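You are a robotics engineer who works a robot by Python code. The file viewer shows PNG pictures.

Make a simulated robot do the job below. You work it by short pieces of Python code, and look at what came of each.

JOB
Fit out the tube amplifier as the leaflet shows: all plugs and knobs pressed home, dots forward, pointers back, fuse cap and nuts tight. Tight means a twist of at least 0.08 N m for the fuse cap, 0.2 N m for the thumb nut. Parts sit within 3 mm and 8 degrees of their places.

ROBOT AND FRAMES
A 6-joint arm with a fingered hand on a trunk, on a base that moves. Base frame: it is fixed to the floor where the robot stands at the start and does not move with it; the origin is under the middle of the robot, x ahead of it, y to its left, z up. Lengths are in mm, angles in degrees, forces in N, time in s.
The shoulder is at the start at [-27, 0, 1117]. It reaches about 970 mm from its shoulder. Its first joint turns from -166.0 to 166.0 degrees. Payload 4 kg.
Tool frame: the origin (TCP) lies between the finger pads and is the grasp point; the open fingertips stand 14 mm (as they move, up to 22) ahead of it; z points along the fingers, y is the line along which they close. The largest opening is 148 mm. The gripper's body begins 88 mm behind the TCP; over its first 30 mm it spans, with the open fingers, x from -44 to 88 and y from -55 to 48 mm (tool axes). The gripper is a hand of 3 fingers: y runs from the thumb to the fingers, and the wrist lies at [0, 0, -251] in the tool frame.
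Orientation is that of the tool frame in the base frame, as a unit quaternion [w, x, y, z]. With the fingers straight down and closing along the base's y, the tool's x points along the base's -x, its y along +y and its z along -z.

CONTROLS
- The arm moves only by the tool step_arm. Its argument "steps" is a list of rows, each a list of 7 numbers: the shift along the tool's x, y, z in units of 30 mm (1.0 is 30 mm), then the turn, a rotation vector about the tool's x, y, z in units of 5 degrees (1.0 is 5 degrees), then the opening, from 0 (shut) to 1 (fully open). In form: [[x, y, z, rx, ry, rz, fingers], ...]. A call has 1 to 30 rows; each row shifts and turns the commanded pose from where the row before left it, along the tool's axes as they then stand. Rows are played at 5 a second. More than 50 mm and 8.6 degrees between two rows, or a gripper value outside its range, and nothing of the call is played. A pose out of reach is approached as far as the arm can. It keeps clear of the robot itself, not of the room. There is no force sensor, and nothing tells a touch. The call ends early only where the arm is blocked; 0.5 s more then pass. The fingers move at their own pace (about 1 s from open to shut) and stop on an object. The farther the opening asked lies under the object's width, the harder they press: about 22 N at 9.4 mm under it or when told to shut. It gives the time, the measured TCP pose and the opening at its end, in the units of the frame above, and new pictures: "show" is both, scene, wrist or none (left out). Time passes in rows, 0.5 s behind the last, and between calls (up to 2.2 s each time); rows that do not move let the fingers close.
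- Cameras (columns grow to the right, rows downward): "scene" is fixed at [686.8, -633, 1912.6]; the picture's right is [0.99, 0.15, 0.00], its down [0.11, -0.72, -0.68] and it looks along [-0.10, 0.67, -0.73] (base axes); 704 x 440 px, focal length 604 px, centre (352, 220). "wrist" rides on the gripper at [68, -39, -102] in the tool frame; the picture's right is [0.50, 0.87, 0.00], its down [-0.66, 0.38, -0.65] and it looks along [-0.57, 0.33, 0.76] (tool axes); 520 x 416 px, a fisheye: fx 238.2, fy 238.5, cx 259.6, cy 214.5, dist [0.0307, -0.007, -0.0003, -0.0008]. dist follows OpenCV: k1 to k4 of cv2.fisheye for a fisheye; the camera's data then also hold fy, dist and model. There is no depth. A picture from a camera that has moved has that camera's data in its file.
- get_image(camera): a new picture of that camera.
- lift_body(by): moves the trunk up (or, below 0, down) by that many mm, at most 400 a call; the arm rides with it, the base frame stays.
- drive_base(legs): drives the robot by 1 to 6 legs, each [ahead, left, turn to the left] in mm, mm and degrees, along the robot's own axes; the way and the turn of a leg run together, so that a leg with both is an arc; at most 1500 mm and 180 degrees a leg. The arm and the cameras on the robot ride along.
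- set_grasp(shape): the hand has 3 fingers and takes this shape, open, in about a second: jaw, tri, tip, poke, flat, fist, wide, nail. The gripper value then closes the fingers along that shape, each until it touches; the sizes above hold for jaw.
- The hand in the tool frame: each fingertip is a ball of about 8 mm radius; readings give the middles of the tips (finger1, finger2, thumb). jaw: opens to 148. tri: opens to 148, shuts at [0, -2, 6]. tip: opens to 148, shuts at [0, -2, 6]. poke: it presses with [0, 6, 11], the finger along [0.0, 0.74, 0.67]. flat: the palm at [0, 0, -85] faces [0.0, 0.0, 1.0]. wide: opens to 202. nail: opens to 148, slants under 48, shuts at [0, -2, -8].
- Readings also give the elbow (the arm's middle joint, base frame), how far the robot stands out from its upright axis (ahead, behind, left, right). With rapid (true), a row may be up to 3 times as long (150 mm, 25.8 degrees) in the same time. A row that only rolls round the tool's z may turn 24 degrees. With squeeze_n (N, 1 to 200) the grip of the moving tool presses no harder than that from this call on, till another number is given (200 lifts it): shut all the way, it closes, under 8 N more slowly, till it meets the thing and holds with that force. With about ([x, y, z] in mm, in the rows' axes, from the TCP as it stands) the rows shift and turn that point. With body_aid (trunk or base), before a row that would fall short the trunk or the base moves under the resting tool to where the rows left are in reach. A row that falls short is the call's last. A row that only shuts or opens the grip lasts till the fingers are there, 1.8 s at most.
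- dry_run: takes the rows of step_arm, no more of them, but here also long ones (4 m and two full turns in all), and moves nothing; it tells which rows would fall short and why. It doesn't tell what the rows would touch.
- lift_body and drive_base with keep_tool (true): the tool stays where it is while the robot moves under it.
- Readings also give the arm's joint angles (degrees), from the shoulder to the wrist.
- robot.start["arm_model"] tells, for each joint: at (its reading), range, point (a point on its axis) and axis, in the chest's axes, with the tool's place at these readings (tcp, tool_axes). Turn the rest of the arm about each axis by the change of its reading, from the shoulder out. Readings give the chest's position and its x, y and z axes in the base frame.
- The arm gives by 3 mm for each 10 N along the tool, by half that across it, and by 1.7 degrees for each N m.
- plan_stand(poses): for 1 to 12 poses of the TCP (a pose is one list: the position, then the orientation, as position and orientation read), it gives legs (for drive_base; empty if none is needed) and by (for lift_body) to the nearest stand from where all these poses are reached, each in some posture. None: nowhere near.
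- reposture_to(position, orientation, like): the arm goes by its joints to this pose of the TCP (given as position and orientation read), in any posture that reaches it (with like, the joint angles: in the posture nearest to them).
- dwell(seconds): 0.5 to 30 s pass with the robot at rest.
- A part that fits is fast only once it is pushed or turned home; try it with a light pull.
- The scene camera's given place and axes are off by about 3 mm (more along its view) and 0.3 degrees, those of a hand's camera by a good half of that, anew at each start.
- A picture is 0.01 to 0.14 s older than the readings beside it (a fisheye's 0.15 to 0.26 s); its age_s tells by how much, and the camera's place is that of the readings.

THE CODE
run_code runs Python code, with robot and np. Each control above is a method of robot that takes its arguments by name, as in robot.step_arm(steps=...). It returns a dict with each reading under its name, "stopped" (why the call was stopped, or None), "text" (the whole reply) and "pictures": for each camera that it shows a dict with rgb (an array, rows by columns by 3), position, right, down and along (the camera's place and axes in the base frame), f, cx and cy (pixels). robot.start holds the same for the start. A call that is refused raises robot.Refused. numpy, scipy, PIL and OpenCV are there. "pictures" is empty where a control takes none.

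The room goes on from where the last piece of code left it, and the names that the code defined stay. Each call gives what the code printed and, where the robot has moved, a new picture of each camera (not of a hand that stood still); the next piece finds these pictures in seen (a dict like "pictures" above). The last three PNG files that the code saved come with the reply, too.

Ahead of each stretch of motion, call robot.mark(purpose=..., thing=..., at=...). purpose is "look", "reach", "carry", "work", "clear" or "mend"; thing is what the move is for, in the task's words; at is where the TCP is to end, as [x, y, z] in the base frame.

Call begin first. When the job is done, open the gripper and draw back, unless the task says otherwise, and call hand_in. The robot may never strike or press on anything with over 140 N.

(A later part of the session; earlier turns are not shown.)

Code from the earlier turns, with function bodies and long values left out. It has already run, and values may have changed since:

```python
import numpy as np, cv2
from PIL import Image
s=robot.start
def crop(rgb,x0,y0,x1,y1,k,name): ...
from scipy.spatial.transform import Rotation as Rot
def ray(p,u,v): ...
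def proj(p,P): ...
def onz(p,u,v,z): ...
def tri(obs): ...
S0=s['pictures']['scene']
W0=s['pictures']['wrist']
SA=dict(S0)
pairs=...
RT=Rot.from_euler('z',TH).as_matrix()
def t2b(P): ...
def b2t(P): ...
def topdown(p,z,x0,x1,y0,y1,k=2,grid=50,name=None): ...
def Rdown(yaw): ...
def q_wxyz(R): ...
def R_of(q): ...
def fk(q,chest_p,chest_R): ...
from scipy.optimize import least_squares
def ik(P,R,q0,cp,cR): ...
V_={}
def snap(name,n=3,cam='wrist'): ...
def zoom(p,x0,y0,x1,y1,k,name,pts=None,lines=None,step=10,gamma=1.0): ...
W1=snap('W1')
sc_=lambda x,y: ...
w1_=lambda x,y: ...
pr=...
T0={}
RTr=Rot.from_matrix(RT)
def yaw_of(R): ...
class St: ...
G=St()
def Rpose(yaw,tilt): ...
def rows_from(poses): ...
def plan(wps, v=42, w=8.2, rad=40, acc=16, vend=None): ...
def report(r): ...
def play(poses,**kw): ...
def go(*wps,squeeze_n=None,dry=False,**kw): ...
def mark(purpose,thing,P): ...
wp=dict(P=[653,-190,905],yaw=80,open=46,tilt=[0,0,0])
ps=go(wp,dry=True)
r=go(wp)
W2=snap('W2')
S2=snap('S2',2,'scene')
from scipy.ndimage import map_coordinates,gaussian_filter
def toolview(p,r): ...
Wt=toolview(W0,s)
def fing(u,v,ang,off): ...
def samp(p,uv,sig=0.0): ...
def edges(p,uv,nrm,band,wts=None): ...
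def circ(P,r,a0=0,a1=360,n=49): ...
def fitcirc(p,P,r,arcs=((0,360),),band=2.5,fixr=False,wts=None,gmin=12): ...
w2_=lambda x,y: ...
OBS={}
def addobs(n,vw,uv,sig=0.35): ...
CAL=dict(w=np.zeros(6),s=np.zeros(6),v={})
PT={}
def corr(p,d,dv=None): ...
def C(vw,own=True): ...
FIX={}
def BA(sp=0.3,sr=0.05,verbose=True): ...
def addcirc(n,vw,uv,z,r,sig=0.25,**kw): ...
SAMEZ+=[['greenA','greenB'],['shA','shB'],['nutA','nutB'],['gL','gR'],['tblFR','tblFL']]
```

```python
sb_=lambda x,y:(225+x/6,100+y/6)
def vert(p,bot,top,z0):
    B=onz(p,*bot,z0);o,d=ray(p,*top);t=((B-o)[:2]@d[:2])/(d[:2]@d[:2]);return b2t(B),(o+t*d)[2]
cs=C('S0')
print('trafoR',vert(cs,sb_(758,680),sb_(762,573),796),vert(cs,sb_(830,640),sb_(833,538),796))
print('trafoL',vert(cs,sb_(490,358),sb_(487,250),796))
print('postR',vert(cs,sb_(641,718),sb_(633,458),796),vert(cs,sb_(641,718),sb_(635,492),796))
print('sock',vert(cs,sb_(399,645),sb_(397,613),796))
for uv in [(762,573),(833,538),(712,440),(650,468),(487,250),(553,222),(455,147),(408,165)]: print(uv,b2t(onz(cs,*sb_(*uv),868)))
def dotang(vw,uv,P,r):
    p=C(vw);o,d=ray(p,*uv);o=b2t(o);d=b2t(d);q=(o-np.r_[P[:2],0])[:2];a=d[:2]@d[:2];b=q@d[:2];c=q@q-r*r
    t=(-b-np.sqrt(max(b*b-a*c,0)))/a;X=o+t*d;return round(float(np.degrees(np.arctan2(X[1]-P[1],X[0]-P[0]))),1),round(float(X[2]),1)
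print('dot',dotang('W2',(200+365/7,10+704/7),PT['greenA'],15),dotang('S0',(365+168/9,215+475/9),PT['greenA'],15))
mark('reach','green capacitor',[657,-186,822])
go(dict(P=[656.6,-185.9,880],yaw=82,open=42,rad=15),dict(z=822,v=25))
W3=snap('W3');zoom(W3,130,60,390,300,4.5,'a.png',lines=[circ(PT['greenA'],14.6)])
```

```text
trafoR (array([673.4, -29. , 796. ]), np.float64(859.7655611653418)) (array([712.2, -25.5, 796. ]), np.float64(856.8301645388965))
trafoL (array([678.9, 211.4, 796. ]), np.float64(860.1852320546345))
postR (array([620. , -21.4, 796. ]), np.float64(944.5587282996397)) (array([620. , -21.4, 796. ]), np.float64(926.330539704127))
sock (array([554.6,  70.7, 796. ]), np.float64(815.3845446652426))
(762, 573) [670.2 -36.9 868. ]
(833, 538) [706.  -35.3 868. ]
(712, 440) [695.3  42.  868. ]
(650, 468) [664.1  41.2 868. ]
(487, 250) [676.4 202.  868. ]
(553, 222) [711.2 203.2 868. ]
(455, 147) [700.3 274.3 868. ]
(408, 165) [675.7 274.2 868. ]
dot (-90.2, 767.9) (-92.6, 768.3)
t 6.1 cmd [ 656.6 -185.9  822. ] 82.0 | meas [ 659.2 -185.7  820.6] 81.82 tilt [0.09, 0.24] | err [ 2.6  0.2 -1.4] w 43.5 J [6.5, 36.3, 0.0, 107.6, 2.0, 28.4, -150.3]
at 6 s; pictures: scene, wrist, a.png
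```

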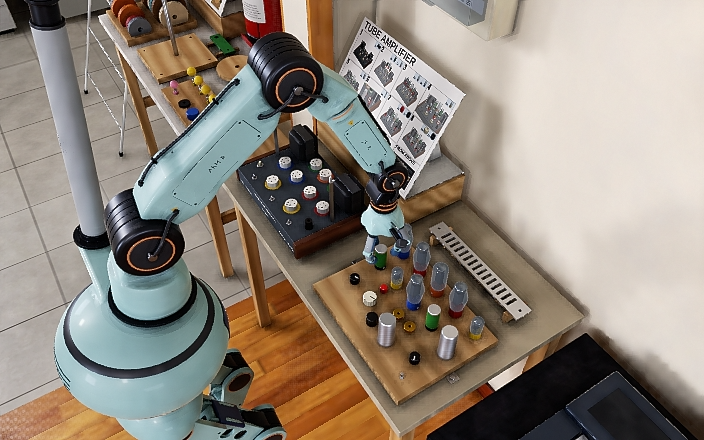

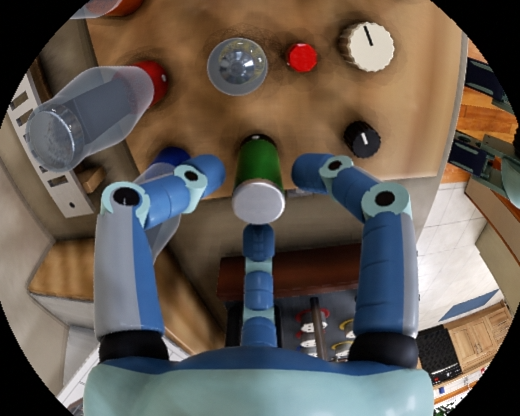

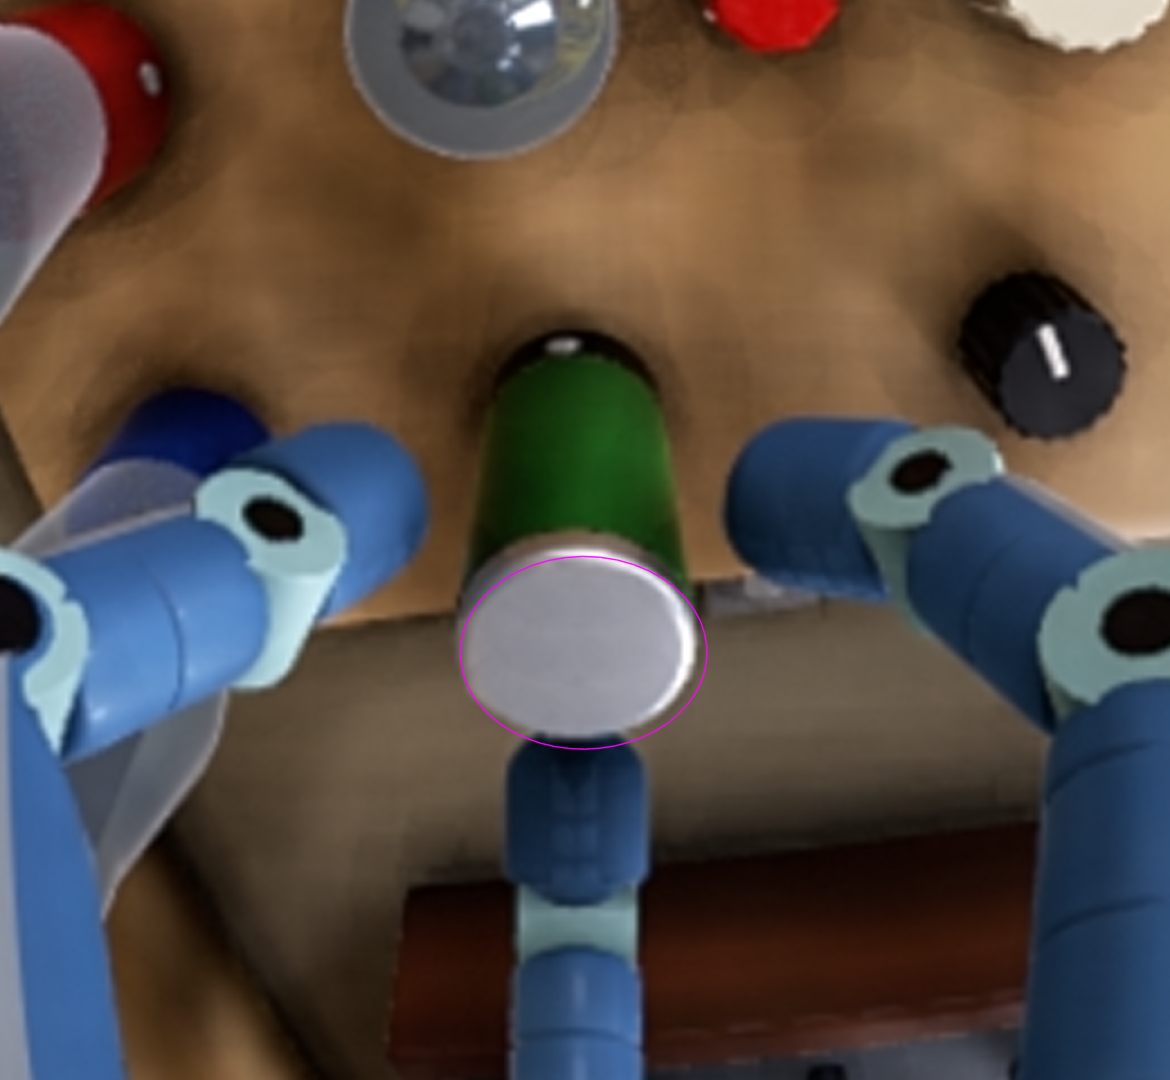

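```python
def blob(p,uv,rad=3,sign=1,chan=None):
    u,v=uv
    for it in range(4):
        g=np.mgrid[-rad:rad+.01:0.25,-rad:rad+.01:0.25];pts=np.stack([u+g[1],v+g[0]],-1);S=samp(p,pts)
        I=sign*(S.mean(-1) if chan is None else S@np.array(chan,float));rr=np.hypot(*g);m=rr<=rad
        bg=np.median(I[(rr>rad*0.75)&m]);mx=I[rr<=rad*0.7].max();w=np.maximum(I-(bg+0.4*(mx-bg)),0)*m+1e-12
        u,v=(w*pts[...,0]).sum()/w.sum(),(w*pts[...,1]).sum()/w.sum()
    return np.array([u,v])
addcirc('cream','W3',(371,47),776,16);addcirc('jewel','W3',(302,57),772,8.5,0.5)
addcirc('greenA','W3',(258.5,202),824,14.5,0.6)
for n,vw,uv,rad,sg in [('bkAp','W3',(130+1052/4.5,60+352/4.5),9,1),('bkAp','W2',(200+903/7,10+681/7),7,1),('bkAp','W1',w1_(1040,694),4.5,1),('bkAp','S0',sc_(257,336),3.5,1),
  ('crp','W3',(369,37),13,-1),('crp','W2',(200+868/7,10+185/7),9,-1),('crp','W1',w1_(866,590),6,-1),('crp','S0',sc_(336,435),4,-1),
  ('gAd','W3',(130+563/4.5,60+344/4.5),4.5,1),('gAd','W2',(200+365/7,10+704/7),3.5,1),('gAd','S0',(365+168/9,215+475/9),2,1),
  ('rAd','W3',(130+150/4.5,60+78/4.5),5,1),('rAd','W2',w2_(451,174),3.5,1),('rAd','W1',w1_(690,878),3,1),
  ('gL','W3',(72,206),3.5,-1),('gL','W2',w2_(261,407),4,-1),('gL','W1',w1_(694,1172),3,-1),('gL','S0',sc_(671,92),3,-1),('gR','W1',w1_(50,914),3,-1),('gR','S0',sc_(1075,502),3,-1)]:
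    b=blob(V_[vw],uv,rad,sg);print(n,vw,np.array(uv),b);addobs(n,vw,b,0.3 if vw!='S0' else 0.4)
w2a=lambda x,y:(265+x/8,225+y/8)
addcirc('sYR','W2',w2a(658,488),814,17,0.4,band=1.5);addcirc('sYL','W2',w2a(605,705),814,17,0.4,band=1.5)
addcirc('sYR','S0',sb_(397,613),814,17,0.3,band=1.2);addcirc('sYL','S0',sb_(285,470),814,17,0.3,band=1.2)
addobs('fh','W2',w2a(698,266),0.4);addobs('fh','S0',sb_(504,720),0.5)
SAMEZ+=[['sYL','sYR','sB1','sB2','sR1','sR2','sGL','sO','sGR']]
del OBS['tblFR']
BA()
print(dotang('W3',OBS['gAd']['W3'][:2],PT['greenA'],15))
```

```text
cream W3 [ 576.6 -260.3  776. ] r 15.64 e 0.32 n 60
jewel W3 [ 619.  -253.5  772. ] r 8.58 e 0.25 n 60
greenA W3 [ 655.2 -187.2  824. ] r 14.25 e 0.15 n 60
bkAp W3 [363.8 138.2] [364.2 138.2]
bkAp W2 [329.  107.3] [329.  107.4]
bkAp W1 [328.  158.8] [328.4 159.2]
bkAp S0 [356.4 277.2] [356.4 277.3]
crp W3 [369  37] [367.8  35.3]
crp W2 [324.   36.4] [323.1  33.7]
crp W1 [293.2 138. ] [285.5 137. ]
crp S0 [372.2 297. ] [376.3 300.5]
gAd W3 [255.1 136.4] [255.8 136.8]
gAd W2 [252.1 110.6] [252.6 110.8]
gAd S0 [383.7 267.8] [383.7 267.9]
rAd W3 [163.3  77.3] [163.1  77. ]
rAd W2 [187.9  72.5] [188.6  71. ]
rAd W1 [258.  195.6] [257.9 195.6]
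gL W3 [ 72 206] [ 71.6 204.6]
gL W2 [108.8 169.6] [108.9 170.1]
gL W1 [258.8 254.4] [258.8 254.7]
gL S0 [439.2 228.4] [439.1 228.5]
gR W1 [130.  202.8] [130.  203.1]
gR S0 [520.  310.4] [520.  310.7]
sYR W2 [554.9  70.  814. ] r 15.96 e 0.14 n 60
sYL W2 [555.8 172.7 814. ] r 16.03 e 0.12 n 60
sYR S0 [554.3  69.  814. ] r 15.59 e 0.09 n 60
sYL S0 [554.  172.7 814. ] r 16.01 e 0.16 n 60
wrist [0.73, -0.14, -0.35, 0.22, 0.15, 0.14] +- [0.97, 1.28, 1.37, 0.1, 0.11, 0.12]
scene [-0.58, 1.05, -1.53, 0.03, 0.17, 0.08]
greenA [ 657.7 -186.5  823.1] +- [0.9 0.9 2. ] W1:0.4 S0:0.4 W2:0.2 W3:0.6
greenB [ 656.7 -392.5  823.1] +- [1.1 1.  2. ] W1:0.1 S0:0.2 W0:0.4
shA [ 549.3 -366.4  840. ] +- [0.9 0.9 2.1] W1:0.1 S0:0.3 W0:0.4
shB [ 639.8 -461.5  840. ] +- [1.2 1.1 2.1] W1:0.1 S0:0.5
cream [ 577.8 -259.7  774.3] +- [0.8 0.8 1.9] W1:0.1 S0:0.2 W2:0.3 W0:0.6 W3:0.2
nutA [ 607.8 -332.   772.5] +- [1.1 1.  2.6] W1:0.0 S0:0.1
nutB [ 608.7 -373.1  772.5] +- [1.1 1.  2.6] W1:0.0 S0:0.0
jewel [ 620.7 -253.1  770.1] +- [0.9 0.8 2.3] W2:0.1 S0:0.3 W1:0.5 W3:0.2
gL [ 846.4 -175.9  772.4] +- [1.8 1.4 2.3] S0:0.3 W1:0.0 W2:0.3 W3:0.2
gR [ 844.8 -473.6  772.4] +- [1.9 1.4 2.4] S0:0.1 W1:0.1
fuse [ 525.  -460.3  771.8] +- [1.2 1.1 2.8] S0:0.3 W1:0.2
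tblFL [462.7 346.2 743.2] +- [3.1 6.1 5. ] S0:0.0 W0:0.0
sYL [555.4 174.3 811.7] +- [1.2 1.6 2. ] S0:0.2 W0:0.6 W2:0.3
sYR [555.   70.4 811.7] +- [1.  1.4 2. ] S0:0.1 W0:0.2 W2:0.1
postL [617.  265.3 951.2] +- [3.  4.2 3.3] S0:0.4 W0:0.5
leafTL [ 939.1  319.  1101.3] +- [4.2 5.  3.4] S0:0.4 W0:1.0
bkAp [ 581.4 -197.3  776. ] +- [0.8 0.8 2. ] W3:0.2 W2:0.1 W1:0.3 S0:0.1
crp [ 580.9 -269.5  775.2] +- [1.  0.8 2.8] W3:4.3 W2:0.1 W1:6.5 S0:3.6
gAd [ 656.8 -201.5  765.3] +- [0.9 1.1 2.8] W3:0.2 W2:0.3 S0:0.2
rAd [ 709.8 -256.1  765.6] +- [1.2 0.9 2.5] W3:0.2 W2:0.2 W1:0.1
fh [559.7 -14.1 820. ] +- [1.  2.1 2.4] W2:0.1 S0:0.4
{'W1': [-0.07, 0.17, 0.11, 0.03, 0.01, 0.01], 'W2': [-0.05, -0.73, -0.26, -0.09, 0.01, 0.04], 'W3': [0.11, 0.65, 0.22, 0.06, -0.0, -0.03]}
(-93.6, 765.2)
at 6 s; pictures: none, as the robot has not moved
```

```python
del OBS['crp']
def grip(mm,sq=None):
    r=play([(G.P,G.yaw,G.tilt,mm/148)],**({'squeeze_n':sq} if sq else {}));print('tips',r['fingertips']);return r
grip(0,16)
W4=snap('W4')
mark('carry','green capacitor',[656.6,-185.9,900])
r=go(dict(z=840,v=12,rad=5),dict(z=900));print(r['fingertips'])
W5=snap('W5');S5=snap('S5',2,'scene')
a=zoom(W4,190,100,330,260,5,None);b=zoom(W5,190,100,330,260,5,None);Image.fromarray(np.hstack([a,b])).save('a.png')
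zoom(S5,340,190,430,290,10,'b.png')
```

```text
t 7.4 cmd [ 656.6 -185.9  822. ] 82.0 | meas [ 659.1 -185.6  820.8] 81.82 tilt [0.09, 0.24] | err [ 2.5  0.3 -1.2] w 25.6 J [6.5, 36.2, 0.0, 107.6, 2.0, 28.4, -150.3] 
tips [[17.0, 10.9, 5.4], [-16.4, 8.9, 4.9], [-0.4, -21.5, 5.2]]
t 8.9 cmd [ 656.6 -185.9  900. ] 82.0 | meas [ 658.  -186.1  899.5] 81.82 tilt [0.09, 0.24] | err [ 1.4 -0.2 -0.5] w 25.6 J [6.6, 26.8, 0.0, 108.1, 1.6, 37.3, -149.8] 
[[17.0, 10.9, 5.4], [-16.4, 8.9, 4.9], [0.4, -21.3, 5.3]]
at 9 s; pictures: scene, wrist, a.png, b.png
```

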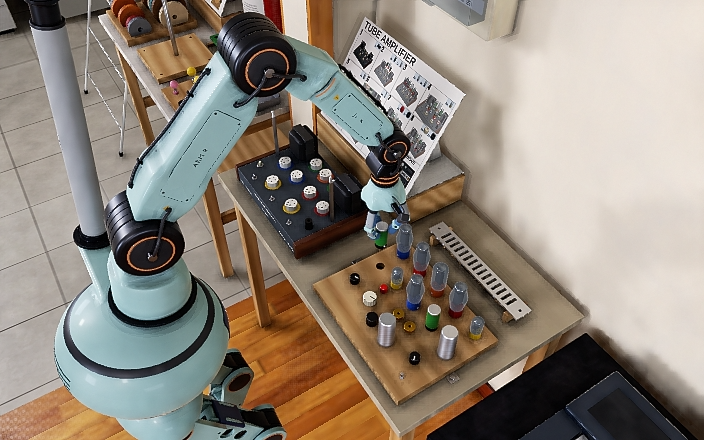

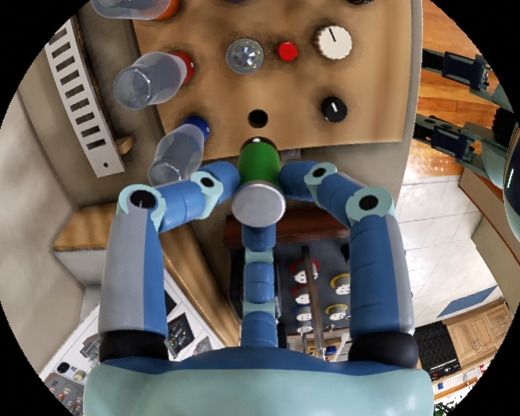

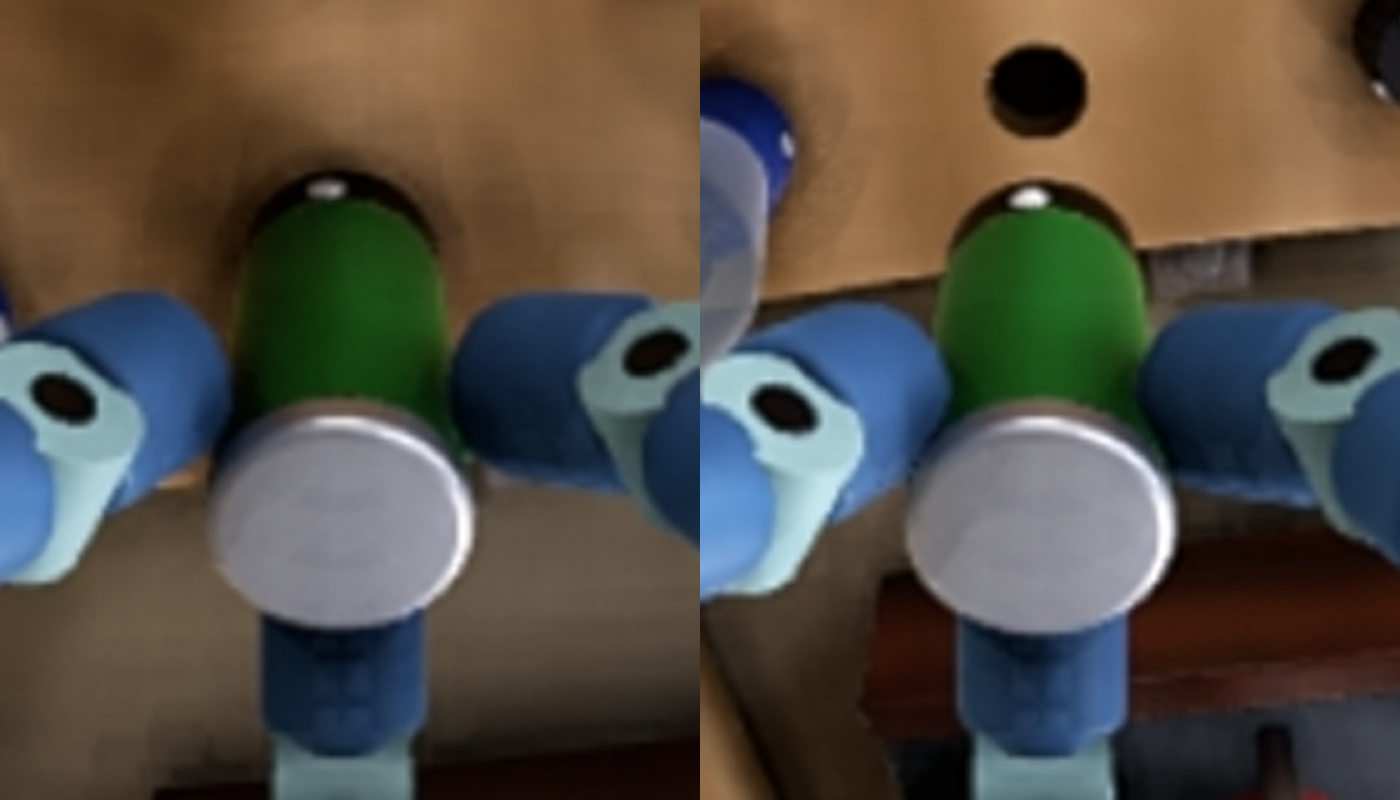

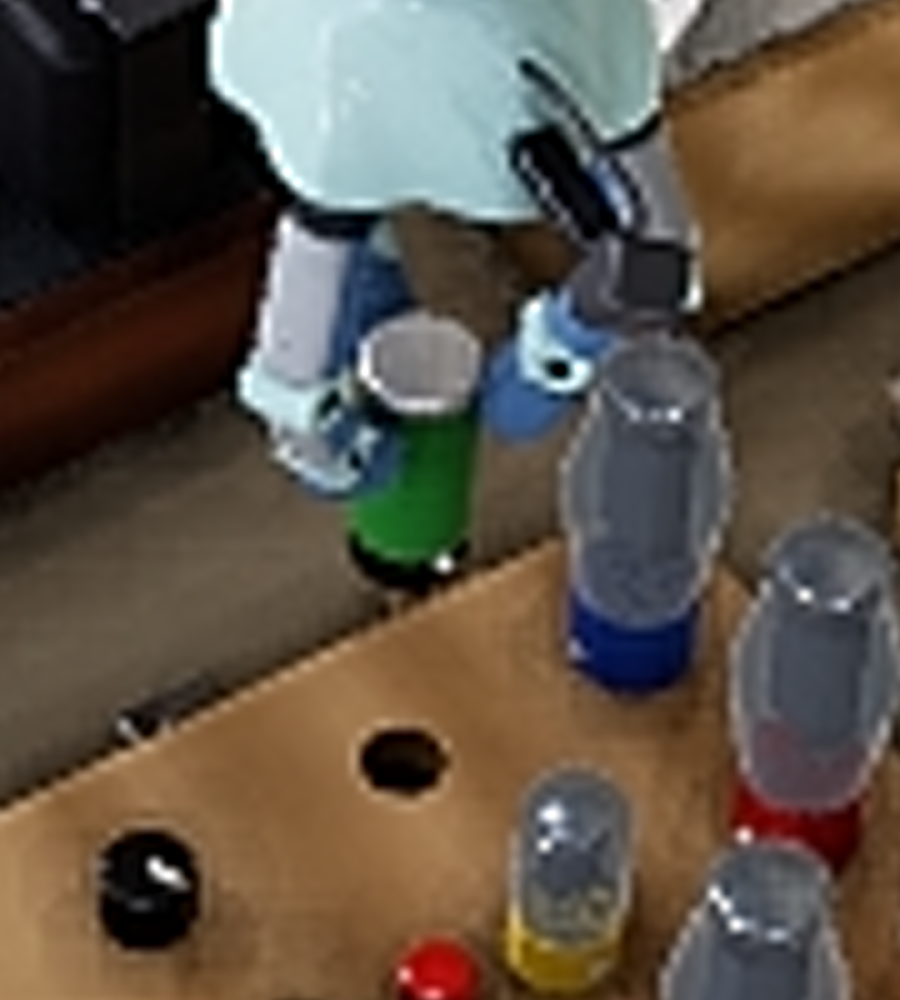

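```python
for n,uv in {'sB1':(360,362),'sB2':(431,442),'sR1':(510,538),'sR2':(586,628),'sGL':(547,374),'sO':(603,433)}.items():
    P,_=addcirc(n,'S0',sb_(*uv),811.7,16,0.3,band=1.2,fixr=True);PT[n]=P
mark('carry','green capacitor',[680,158,940])
r=go(dict(z=985,rad=45),dict(P=[672,60,985],yaw=15,rad=60),dict(P=[680,156,945],yaw=-5));print(r['fingertips'])
W6=snap('W6');S6=snap('S6',2,'scene')
zoom(W6,0,0,520,416,2.6,'a.png',gamma=0.8)
```

```text
sB1 S0 [619.4 223.7 811.7] r 16.00 e 0.10 n 60
sB2 S0 [619.2 157.7 811.7] r 16.00 e 0.11 n 60
sR1 S0 [618.9  85.9 811.7] r 16.00 e 0.13 n 60
sR2 S0 [618.4  19.7 811.7] r 16.00 e 0.13 n 60
sGL S0 [687.  171.1 811.7] r 16.00 e 0.10 n 60
sO S0 [687.1 121.  811.7] r 16.00 e 0.12 n 60
t 12.3 cmd [680. 156. 945.] -5.0 | meas [680.5 157.2 944. ] -4.91 tilt [0.04, -0.32] | err [ 0.5  1.2 -1. ] w 24.6 J [-30.7, 35.0, 0.0, 84.5, -5.3, 53.5, -21.7] 
[[17.0, 10.9, 5.4], [-15.6, 10.6, 6.3], [-0.1, -19.1, 5.6]]
at 12 s; pictures: scene, wrist, a.png
```

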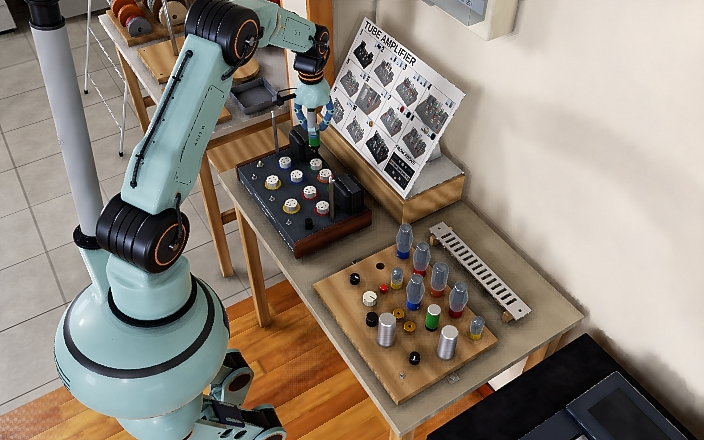

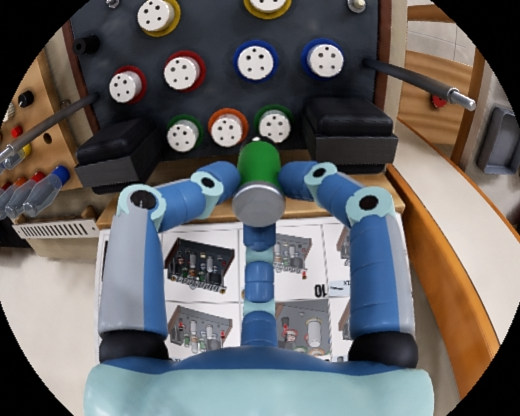

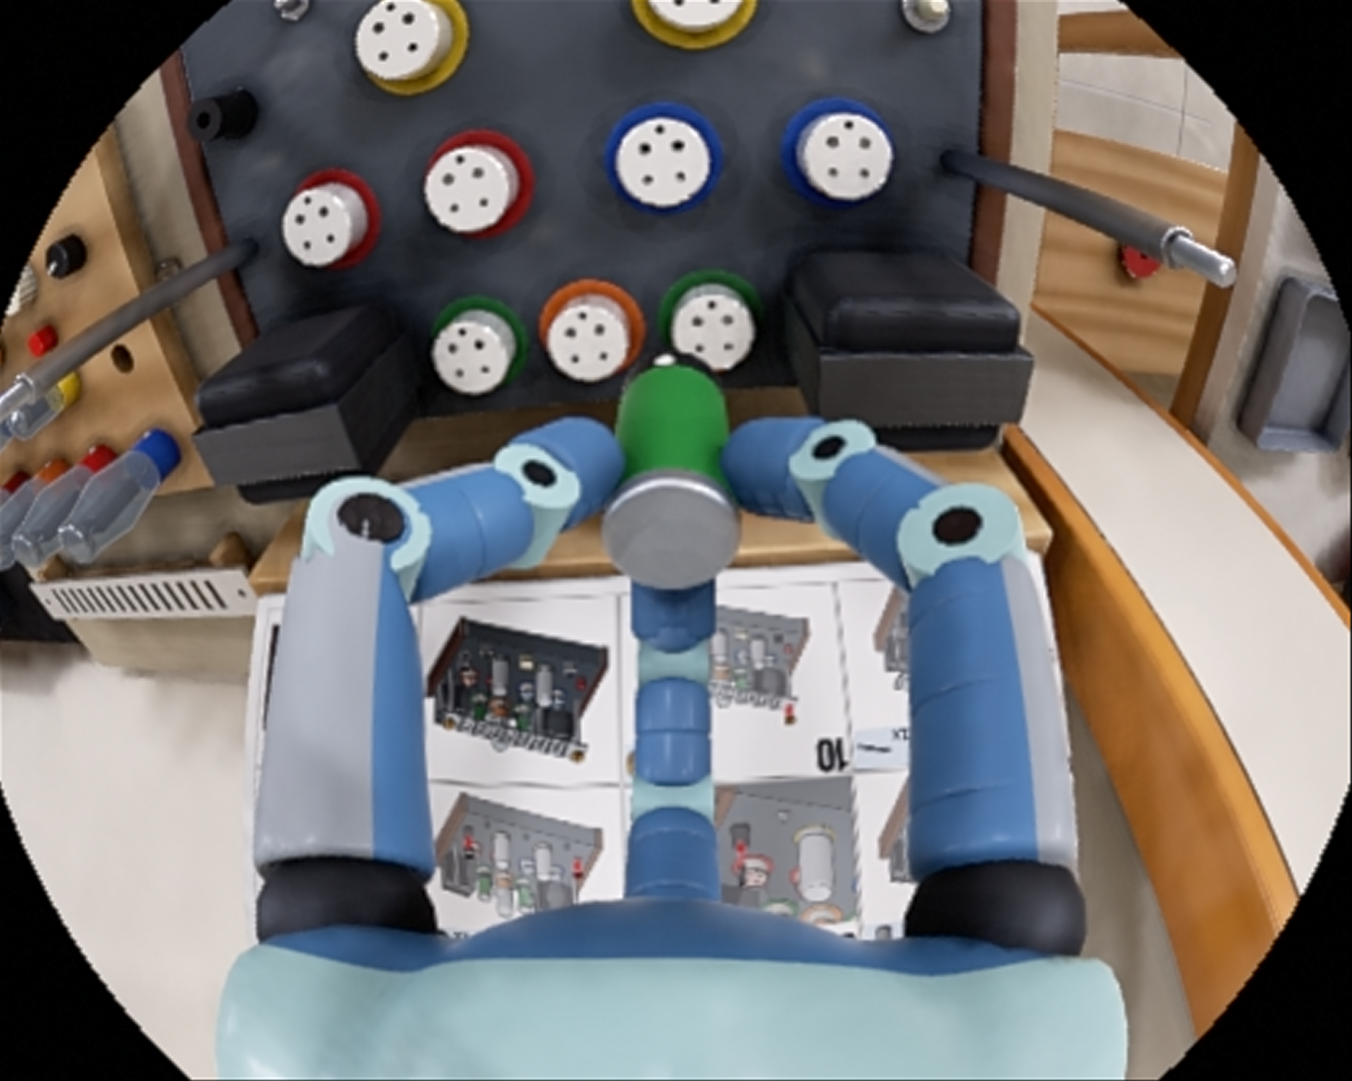

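```python
w6=lambda x,y:(x/2.6,y/2.6)
for n,uv in {'sB1':(846,155),'sB2':(662,161),'sR1':(467,189),'sR2':(319,228),'sGL':(713,329),'sO':(588,341),'sGR':(471,355),'sYR':(398,40)}.items():
    addcirc(n,'W6',w6(*uv),811.7,16,0.25,band=1.5,wts=[-1,-1,-1],gmin=60)
addobs('fh','W6',blob(W6,w6(205,120),3.5,-1),0.3);addobs('postL','W6',w6(1229,274),0.8)
addcirc('holeGA','W5',(257.6,118.3),760,10,0.3);addcirc('holeGA','S5',(340+402/10,190+762/10),760,10,0.35,band=1.2);addcirc('holeGA','W6',w6(122,359),760,10,0.4,band=1.5)
addcirc('cream','W5',(333.5,42),774,16);addcirc('jewel','W5',(287.5,50.5),770,8.5,0.5)
addobs('bkAp','W5',blob(W5,(335,108),7,1),0.3);addobs('gL','W5',blob(W5,(106,168),3.5,-1),0.3)
addobs('gL','W6',blob(W6,w6(241,592),2.5,-1),0.4)
BA(0.5,0.08)
zoom(W6,90,0,350,170,5,'a.png',gamma=0.8,pts=[PT[n] for n in PT if n[0]=='s'])
zoom(S6,280,100,350,190,12,'b.png',gamma=0.8)
```

```text
sB1 W6 [621.9 225.6 811.7] r 16.11 e 0.15 n 60
sB2 W6 [621.9 158.8 811.7] r 16.19 e 0.09 n 60
sR1 W6 [621.7  86.2 811.7] r 16.14 e 0.13 n 60
sR2 W6 [621.4  19.9 811.7] r 16.06 e 0.14 n 59
sGL W6 [690.2 172.6 811.7] r 15.95 e 0.13 n 55
sO W6 [690.2 122.2 811.7] r 16.12 e 0.12 n 60
sGR W6 [690.1  72.1 811.7] r 16.14 e 0.08 n 60
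sYR W6 [557.1  70.2 811.7] r 16.12 e 0.12 n 53
holeGA W5 [ 657.  -188.4  760. ] r 10.38 e 0.09 n 60
holeGA S5 [ 655.9 -189.4  760. ] r 10.39 e 0.07 n 60
holeGA W6 [ 659.5 -184.5  760. ] r 10.12 e 0.08 n 60
cream W5 [ 577.4 -260.1  774. ] r 15.69 e 0.22 n 60
jewel W5 [ 620.4 -253.9  770. ] r 8.54 e 0.22 n 60
wrist [-0.19, -0.95, -1.14, 0.06, 0.07, 0.14] +- [0.77, 1.21, 1.3, 0.1, 0.09, 0.1]
scene [-0.38, 2.32, -3.7, 0.1, 0.22, 0.14]
greenA [ 658.6 -187.8  823.9] +- [0.7 0.7 1.9] W1:0.3 S0:0.2 W2:0.1 W3:0.5
greenB [ 657.3 -393.7  823.9] +- [0.9 0.7 2. ] W1:0.1 S0:0.1 W0:0.3
shA [ 549.9 -367.5  840.6] +- [0.8 0.7 2.1] W1:0.0 S0:0.3 W0:0.5
shB [ 640.3 -462.7  840.6] +- [1.1 0.8 2.1] W1:0.1 S0:0.6
cream [ 578.8 -260.5  774.4] +- [0.7 0.6 1.8] W1:0.1 S0:0.3 W2:0.2 W0:0.5 W3:0.2 W5:0.1
nutA [ 608.6 -333.   773.1] +- [1.  0.8 2.6] W1:0.0 S0:0.1
nutB [ 609.5 -374.2  773.1] +- [1.  0.8 2.6] W1:0.0 S0:0.1
jewel [ 621.8 -254.   770.6] +- [0.7 0.6 2.2] W2:0.1 S0:0.3 W1:0.5 W3:0.3 W5:0.2
gL [ 847.1 -177.3  773.4] +- [0.9 0.7 2. ] S0:0.1 W1:0.3 W2:0.2 W3:0.2 W5:0.1 W6:0.3
gR [ 845.6 -475.1  773.4] +- [1.3 1.  2. ] S0:0.2 W1:0.1
fuse [ 525.7 -461.2  772. ] +- [1.1 1.  2.8] S0:0.3 W1:0.2
tblFL [465.7 350.  740.7] +- [2.9 6.  5. ] S0:0.1 W0:0.1
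sYL [556.7 174.  812.4] +- [0.9 1.2 1.8] S0:0.1 W0:0.3 W2:0.3
sYR [556.3  69.5 812.4] +- [0.7 0.7 1.8] S0:0.1 W0:0.2 W2:0.2 W6:0.0
postL [622.  270.7 949.8] +- [1.  2.6 2.8] S0:0.7 W0:0.6 W6:0.2
leafTL [ 942.4  319.7 1101.8] +- [4.  4.8 3.4] S0:0.4 W0:1.1
bkAp [ 582.5 -198.2  776.3] +- [0.7 0.7 1.9] W3:0.0 W2:0.0 W1:0.3 S0:0.2 W5:0.1
gAd [ 657.8 -202.7  766.4] +- [0.7 1.  2.7] W3:0.1 W2:0.2 S0:0.1
rAd [ 710.5 -257.2  766.6] +- [1.  0.6 2.5] W3:0.1 W2:0.1 W1:0.0
fh [560.6 -15.3 820.8] +- [0.7 0.8 1.8] W2:0.2 S0:0.6 W6:0.1
sB1 [621.1 224.2 812.4] +- [0.7 0.9 1.8] S0:0.2 W6:0.0
sB2 [621.  157.7 812.4] +- [0.6 0.7 1.8] S0:0.0 W6:0.0
sR1 [620.7  85.3 812.4] +- [0.6 0.7 1.8] S0:0.1 W6:0.0
sR2 [620.4  19.1 812.4] +- [0.6 0.7 1.8] S0:0.2 W6:0.1
sGL [689.2 171.3 812.4] +- [0.7 0.7 1.8] S0:0.1 W6:0.0
sO [689.2 121.1 812.4] +- [0.6 0.7 1.8] S0:0.1 W6:0.0
holeGA [ 658.5 -188.2  758.3] +- [0.7 0.7 2. ] W5:0.1 S5:0.2 W6:0.2
{'W3': [0.15, 0.65, 0.36, 0.05, -0.0, -0.07], 'W5': [-0.01, 0.2, 0.13, 0.03, -0.0, 0.01], 'W6': [-0.14, -0.13, -0.22, -0.01, 0.0, -0.01]}
at 12 s; pictures: a.png, b.png
```

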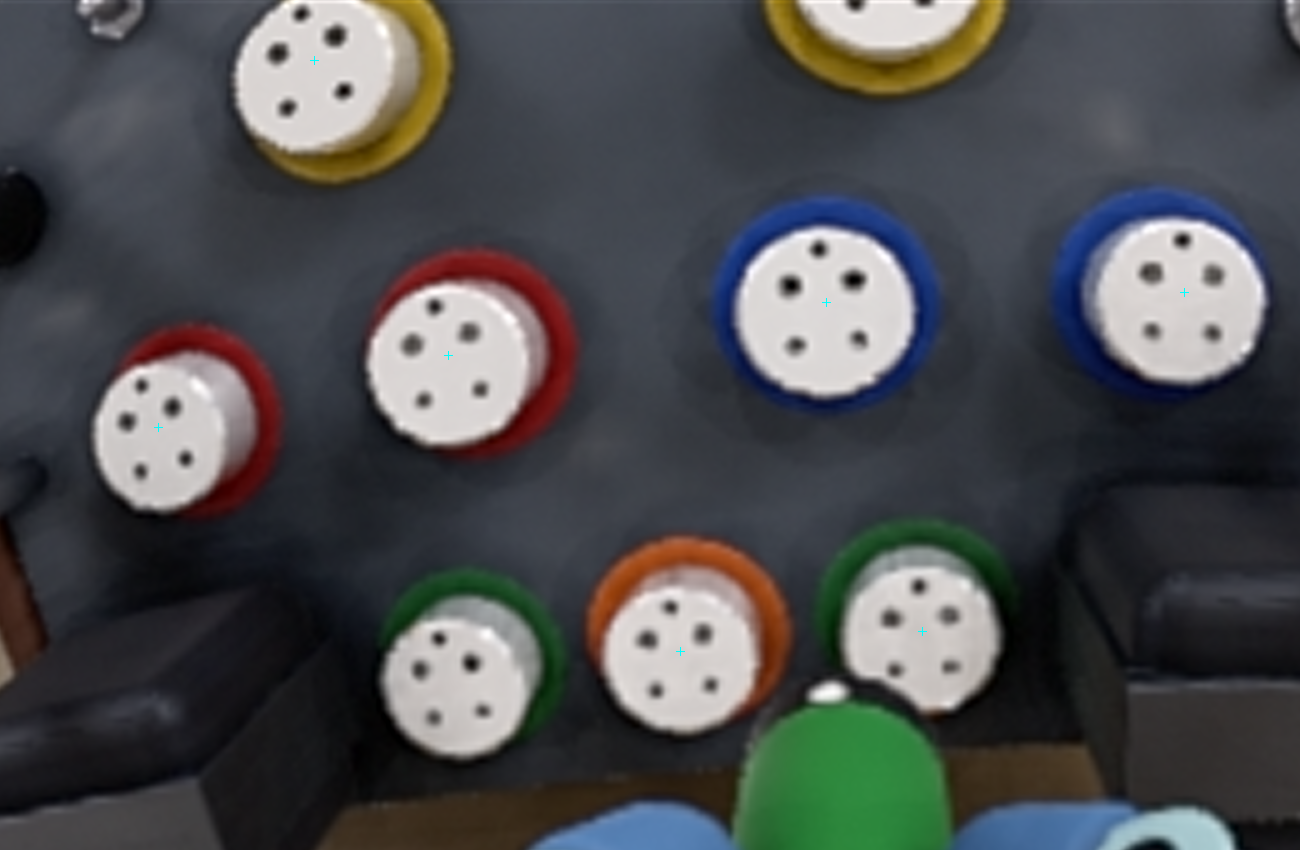

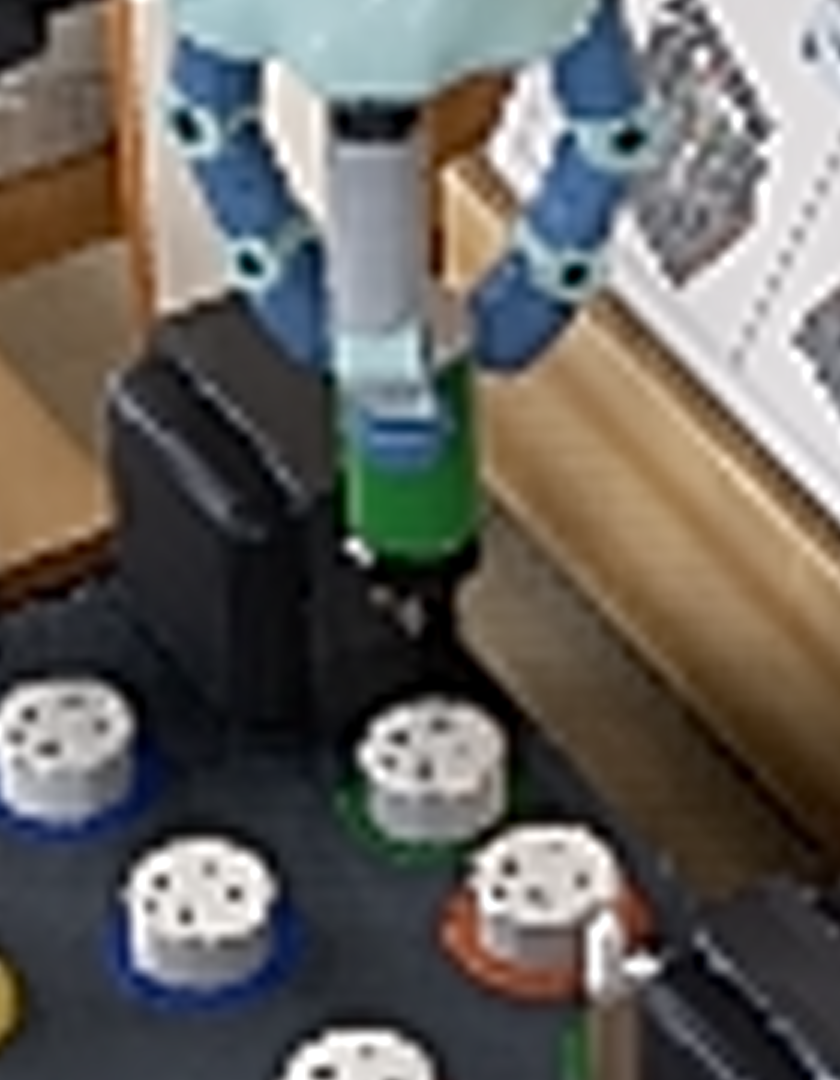

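```python
RD={'W0':s,'W2':G.log[0][2],'W3':G.log[1][2],'W4':G.log[2][2],'W5':G.log[3][2],'W6':G.log[4][2]}
A_ct=np.stack([Wt['right'],Wt['down'],Wt['along']],1)
for k,r_ in RD.items():
    t=toolview(V_[k],r_);A=np.stack([t['right'],t['down'],t['along']],1)
    print(k,np.round(t['position'],2).tolist(),np.round(np.degrees(Rot.from_matrix(A@A_ct.T).as_rotvec()),2).tolist(),r_['position'],r_['orientation'],'fk',b2t(fk(r_['joint angles'],np.array(r_['chest position']),np.array(r_['chest axes']).T)[0])-b2t(r_['position']))
print(G.r['text'])
for i in range(3):
    q=robot.get_image(camera='wrist');print(q['text'],q['taken'],q['pictures']['wrist']['position'].tolist())
print(seen['wrist']['position'].tolist(),W6['position'].tolist(),G.r['pictures'].keys())
```

```text
W0 [67.3, -40.2, -101.9] [-0.0, 0.0, 0.0] [352.1, -211.0, 1014.3] [0.0, 0.0, 1.0, 0.0] fk [ 0.4 -1.  -1. ]
W2 [66.97, -39.07, -102.4] [-0.08, 0.0, 0.04] [618.3, 285.2, 903.6] [0.0, 0.713, -0.701, 0.0] fk [ 1.2  0.8 -0.9]
W3 [70.61, -38.62, -102.87] [-0.05, 0.07, -0.07] [619.3, 292.3, 820.6] [0.002, 0.725, -0.689, -0.001] fk [ 0.4 -0.2  0. ]
W4 [70.71, -38.62, -102.87] [-0.02, 0.06, -0.07] [619.2, 292.3, 820.8] [0.002, 0.725, -0.689, -0.001] fk [ 0.9 -0.3  0.6]
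W5 [68.71, -38.73, -101.28] [-0.01, 0.1, 0.04] [618.7, 291.3, 899.5] [0.002, 0.725, -0.689, -0.001] fk [ 0.7  0.7 -0.4]
W6 [66.46, -38.62, -104.03] [0.16, 0.13, -0.09] [410.5, 565.1, 944.0] [0.002, -0.054, 0.999, 0.002] fk [2.3 0.3 0.4]
time: 12.3
position: [410.5, 565.1, 944.0]
orientation: [0.002, -0.054, 0.999, 0.002]
width: 24.6
shape: jaw
fingertips: [[17.0, 10.9, 5.4], [-15.6, 10.6, 6.3], [-0.1, -19.1, 5.6]]
joint angles: [-30.7, 35.0, 0.0, 84.5, -5.3, 53.5, -21.7]
elbow: [325.5, 275.6, 1369.8]
joints allow a turn about the tool's z of: [190.0, -150.0]
trunk travel left (down, up): [-267.0, 50.0]
robot x, y, heading: [240.1, 37.2, 40.8]
stands out: [537.0, 283.0, 349.0, 260.0]
chest position: [197.8, 0.1, 1121.1]
chest axes: [[0.7489, 0.6477, -0.1402], [-0.6542, 0.7564, -0.0001], [0.106, 0.0918, 0.9901]]
taken  [348.2, 519.1, 1047.6]
taken  [348.2, 519.1, 1047.6]
taken  [348.2, 519.1, 1047.6]
[348.2, 519.1, 1047.6] [348.2, 519.1, 1047.6] dict_keys([])
at 12 s; pictures: none, as the robot has not moved
```

```python
c30=np.cos(np.radians(30));cam_t=np.array([68.2,-39.2,-102.2])
al_t=np.array([-0.567,0.327,0.756]);al_t/=np.linalg.norm(al_t);rt_t=np.array([0.5,c30,0]);rt_t-=al_t*(al_t@rt_t);rt_t/=np.linalg.norm(rt_t);A_ct=np.stack([rt_t,np.cross(al_t,rt_t),al_t],1)
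def tool_from_cam(p):
    A=np.stack([p['right'],p['down'],p['along']],1);R=Rot.from_matrix(A@A_ct.T);P=np.array(p['position'])-R.apply(cam_t)
    y=yaw_of(R);return b2t(P),y,np.degrees((RTr.inv()*R*Rdown(y).inv()*RTr).as_rotvec())[:2]
CMD={'W1':(np.array([555.2,-342.5,1014.4]),29.757),'W2':G.log[0][:2],'W3':G.log[1][:2],'W5':G.log[3][:2],'W6':G.log[4][:2]}
BA(1.0,0.12,verbose=False)
for k,(Pc,yc) in CMD.items():
    P,y,t=tool_from_cam(V_[k]);P2,y2,t2=tool_from_cam(corr(V_[k],np.zeros(6),CAL['v'][k]))
    print(k,'cam-cmd',P-Pc,round(y-yc,2),np.round(t,2).tolist(),'| BA-cmd',P2-Pc,round(y2-yc,2),np.round(t2,2).tolist(),'| read-cmd',(b2t(RD[k]['position'])-Pc) if k in RD else '')
```

```text
wrist [-0.11, -0.83, -1.01, 0.02, 0.04, 0.08] +- [0.92, 1.28, 1.35, 0.11, 0.11, 0.12]
scene [-0.24, 1.92, -2.57, 0.09, 0.21, 0.07]
W1 cam-cmd [ 0.1 -0.7 -0.6] 0.03 [-0.08, -0.05] | BA-cmd [ 0.7  0.1 -0.2] 0.04 [-0.04, -0.03] | read-cmd 
W2 cam-cmd [ 1.4  0.7 -1.2] -0.14 [0.03, 0.0] | BA-cmd [ 0.6 -0.4 -1.7] -0.08 [0.01, 0.06] | read-cmd [ 0.7 -0.4 -1.4]
W3 cam-cmd [ 0.5 -1.4 -0.8] -0.08 [0.05, 0.26] | BA-cmd [ 1.3 -1.  -0.1] -0.17 [0.08, 0.22] | read-cmd [ 2.6  0.2 -1.4]
W5 cam-cmd [ 0.8 -0.4 -1.5] -0.19 [0.0, 0.24] | BA-cmd [ 1.  -0.3 -1.3] -0.17 [0.01, 0.22] | read-cmd [ 1.4 -0.2 -0.5]
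W6 cam-cmd [1.9 0.6 0.6] 0.21 [-0.08, -0.11] | BA-cmd [1.3 0.6 0. ] 0.2 [-0.1, -0.12] | read-cmd [ 0.5  1.2 -1. ]
at 12 s; pictures: none, as the robot has not moved
```

```python
OFF=np.array([1.1,-0.1,-0.8]);G.P=G.P+OFF
def fuse(p,rd,Pc,wc=0.5):
    A=np.stack([p['right'],p['down'],p['along']],1);R1=Rot.from_matrix(A@A_ct.T);R2=R_of(rd['orientation'])
    R=R1*Rot.from_rotvec((R1.inv()*R2).as_rotvec()*0.4)
    P1=np.array(p['position'])-R1.apply(cam_t);Pm=(P1+np.array(rd['position']))/2
    P=Pm if Pc is None else Pm*(1-wc)+wc*t2b(Pc)
    q=dict(p);q['position']=P+R.apply(cam_t);q['right'],q['down'],q['along']=(R.as_matrix()@A_ct).T
    q['tcp']=b2t(P);q['tcpm']=b2t(Pm);q['R']=R;q['cmd']=None if Pc is None else np.array(Pc);return q
RD['W1']=dict(position=[643.7,105.7,1014.4],orientation=[0,-0.349,0.937,0]);CMD['W4']=CMD['W3']
for k in('W0','W1','W2','W3','W4','W5','W6'):
    V_[k]=fuse(V_[k],RD[k],CMD[k][0]+OFF if k in CMD else None)
CAL['v']={}
_snap=snap
def snap(name,n=3,cam='wrist',wc=0.5):
    p=_snap(name,n,cam)
    if cam=='wrist':
        p=fuse(p,G.r,G.P,wc);V_[name]=p;print(name,'meas-cmd',p['tcpm']-G.P)
    return p
BA(0.45,0.06,verbose=['greenA','holeGA','sGL','sO','sB2','cream','gL','fh'])
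c4=C('W3');c4['rgb']=V_['W4']['rgb'];c3=C('W3')
zt=PT['holeGA'][2];zg=PT['greenA'][2]
print('W3 base',fitcirc(c3,np.r_[PT['greenA'][:2],zt],15.5,arcs=((-165,-105),(-80,-20)),band=2,wts=[1,1,1]))
c5=C('W5');dz=c5['position'][2]-c3['position'][2]
print('W5 base',fitcirc(c5,np.r_[PT['greenA'][:2],zt+dz],15.5,arcs=((-165,-105),(-80,-20)),band=2.5,wts=[1,1,1]),c5['tcp'])
zoom(c3,225,120,295,235,9,'a.png',gamma=0.7,lines=[circ(np.r_[PT['greenA'][:2],zt],15),circ(PT['greenA'],14.3)])
zoom(c5,225,100,295,235,8,'b.png',gamma=0.7,lines=[circ(np.r_[PT['greenA'][:2],zt+dz],15),circ(PT['greenA']+[0,0,dz],14.3)])
B=V_['W6']['tcp']+[0,0,-63]
zoom(C('S6'),300,125,330,175,20,'c.png',gamma=0.6,lines=[circ(B,15),circ(B-[0,0,14],8)])
```

```text
wrist [0.34, -0.83, -0.97, 0.04, 0.03, 0.07] +- [0.73, 1.2, 1.29, 0.09, 0.09, 0.1]
scene [-0.56, 1.68, -2.41, 0.09, 0.21, 0.09]
greenA [ 658.5 -187.5  824.2] +- [0.6 0.7 1.9] W1:0.3 S0:0.2 W2:0.1 W3:0.4
cream [ 578.9 -259.9  774.5] +- [0.7 0.5 1.8] W1:0.1 S0:0.3 W2:0.3 W0:0.5 W3:0.2 W5:0.1
gL [ 847.1 -176.7  773.7] +- [0.9 0.7 2. ] S0:0.2 W1:0.2 W2:0.3 W3:0.3 W5:0.1 W6:0.5
fh [560.6 -14.5 820.5] +- [0.7 0.7 1.8] W2:0.2 S0:0.6 W6:0.1
sB2 [620.8 157.9 812.3] +- [0.6 0.7 1.8] S0:0.0 W6:0.0
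sGL [688.8 171.4 812.3] +- [0.6 0.7 1.8] S0:0.0 W6:0.0
sO [688.8 121.4 812.3] +- [0.6 0.6 1.8] S0:0.1 W6:0.0
holeGA [ 658.6 -187.5  758.2] +- [0.6 0.7 2. ] W5:0.1 S5:0.2 W6:0.1
{'W3': [0.28, -0.07, 0.57, 0.01, -0.01, -0.04], 'W5': [0.01, 0.21, -0.16, 0.01, -0.0, 0.01], 'W6': [-0.08, -0.03, 0.01, -0.0, -0.01, 0.01]}
W3 base (array([ 658.7, -187.2,  758.2]), np.float64(14.410086189346258), 0.06114076942864491, 20)
W5 base (array([ 658.3, -184.8,  835.5]), np.float64(14.01821340153825), 0.0758985620527026, 20) [ 657.7 -186.1  899.1]
at 12 s; pictures: a.png, b.png, c.png
```

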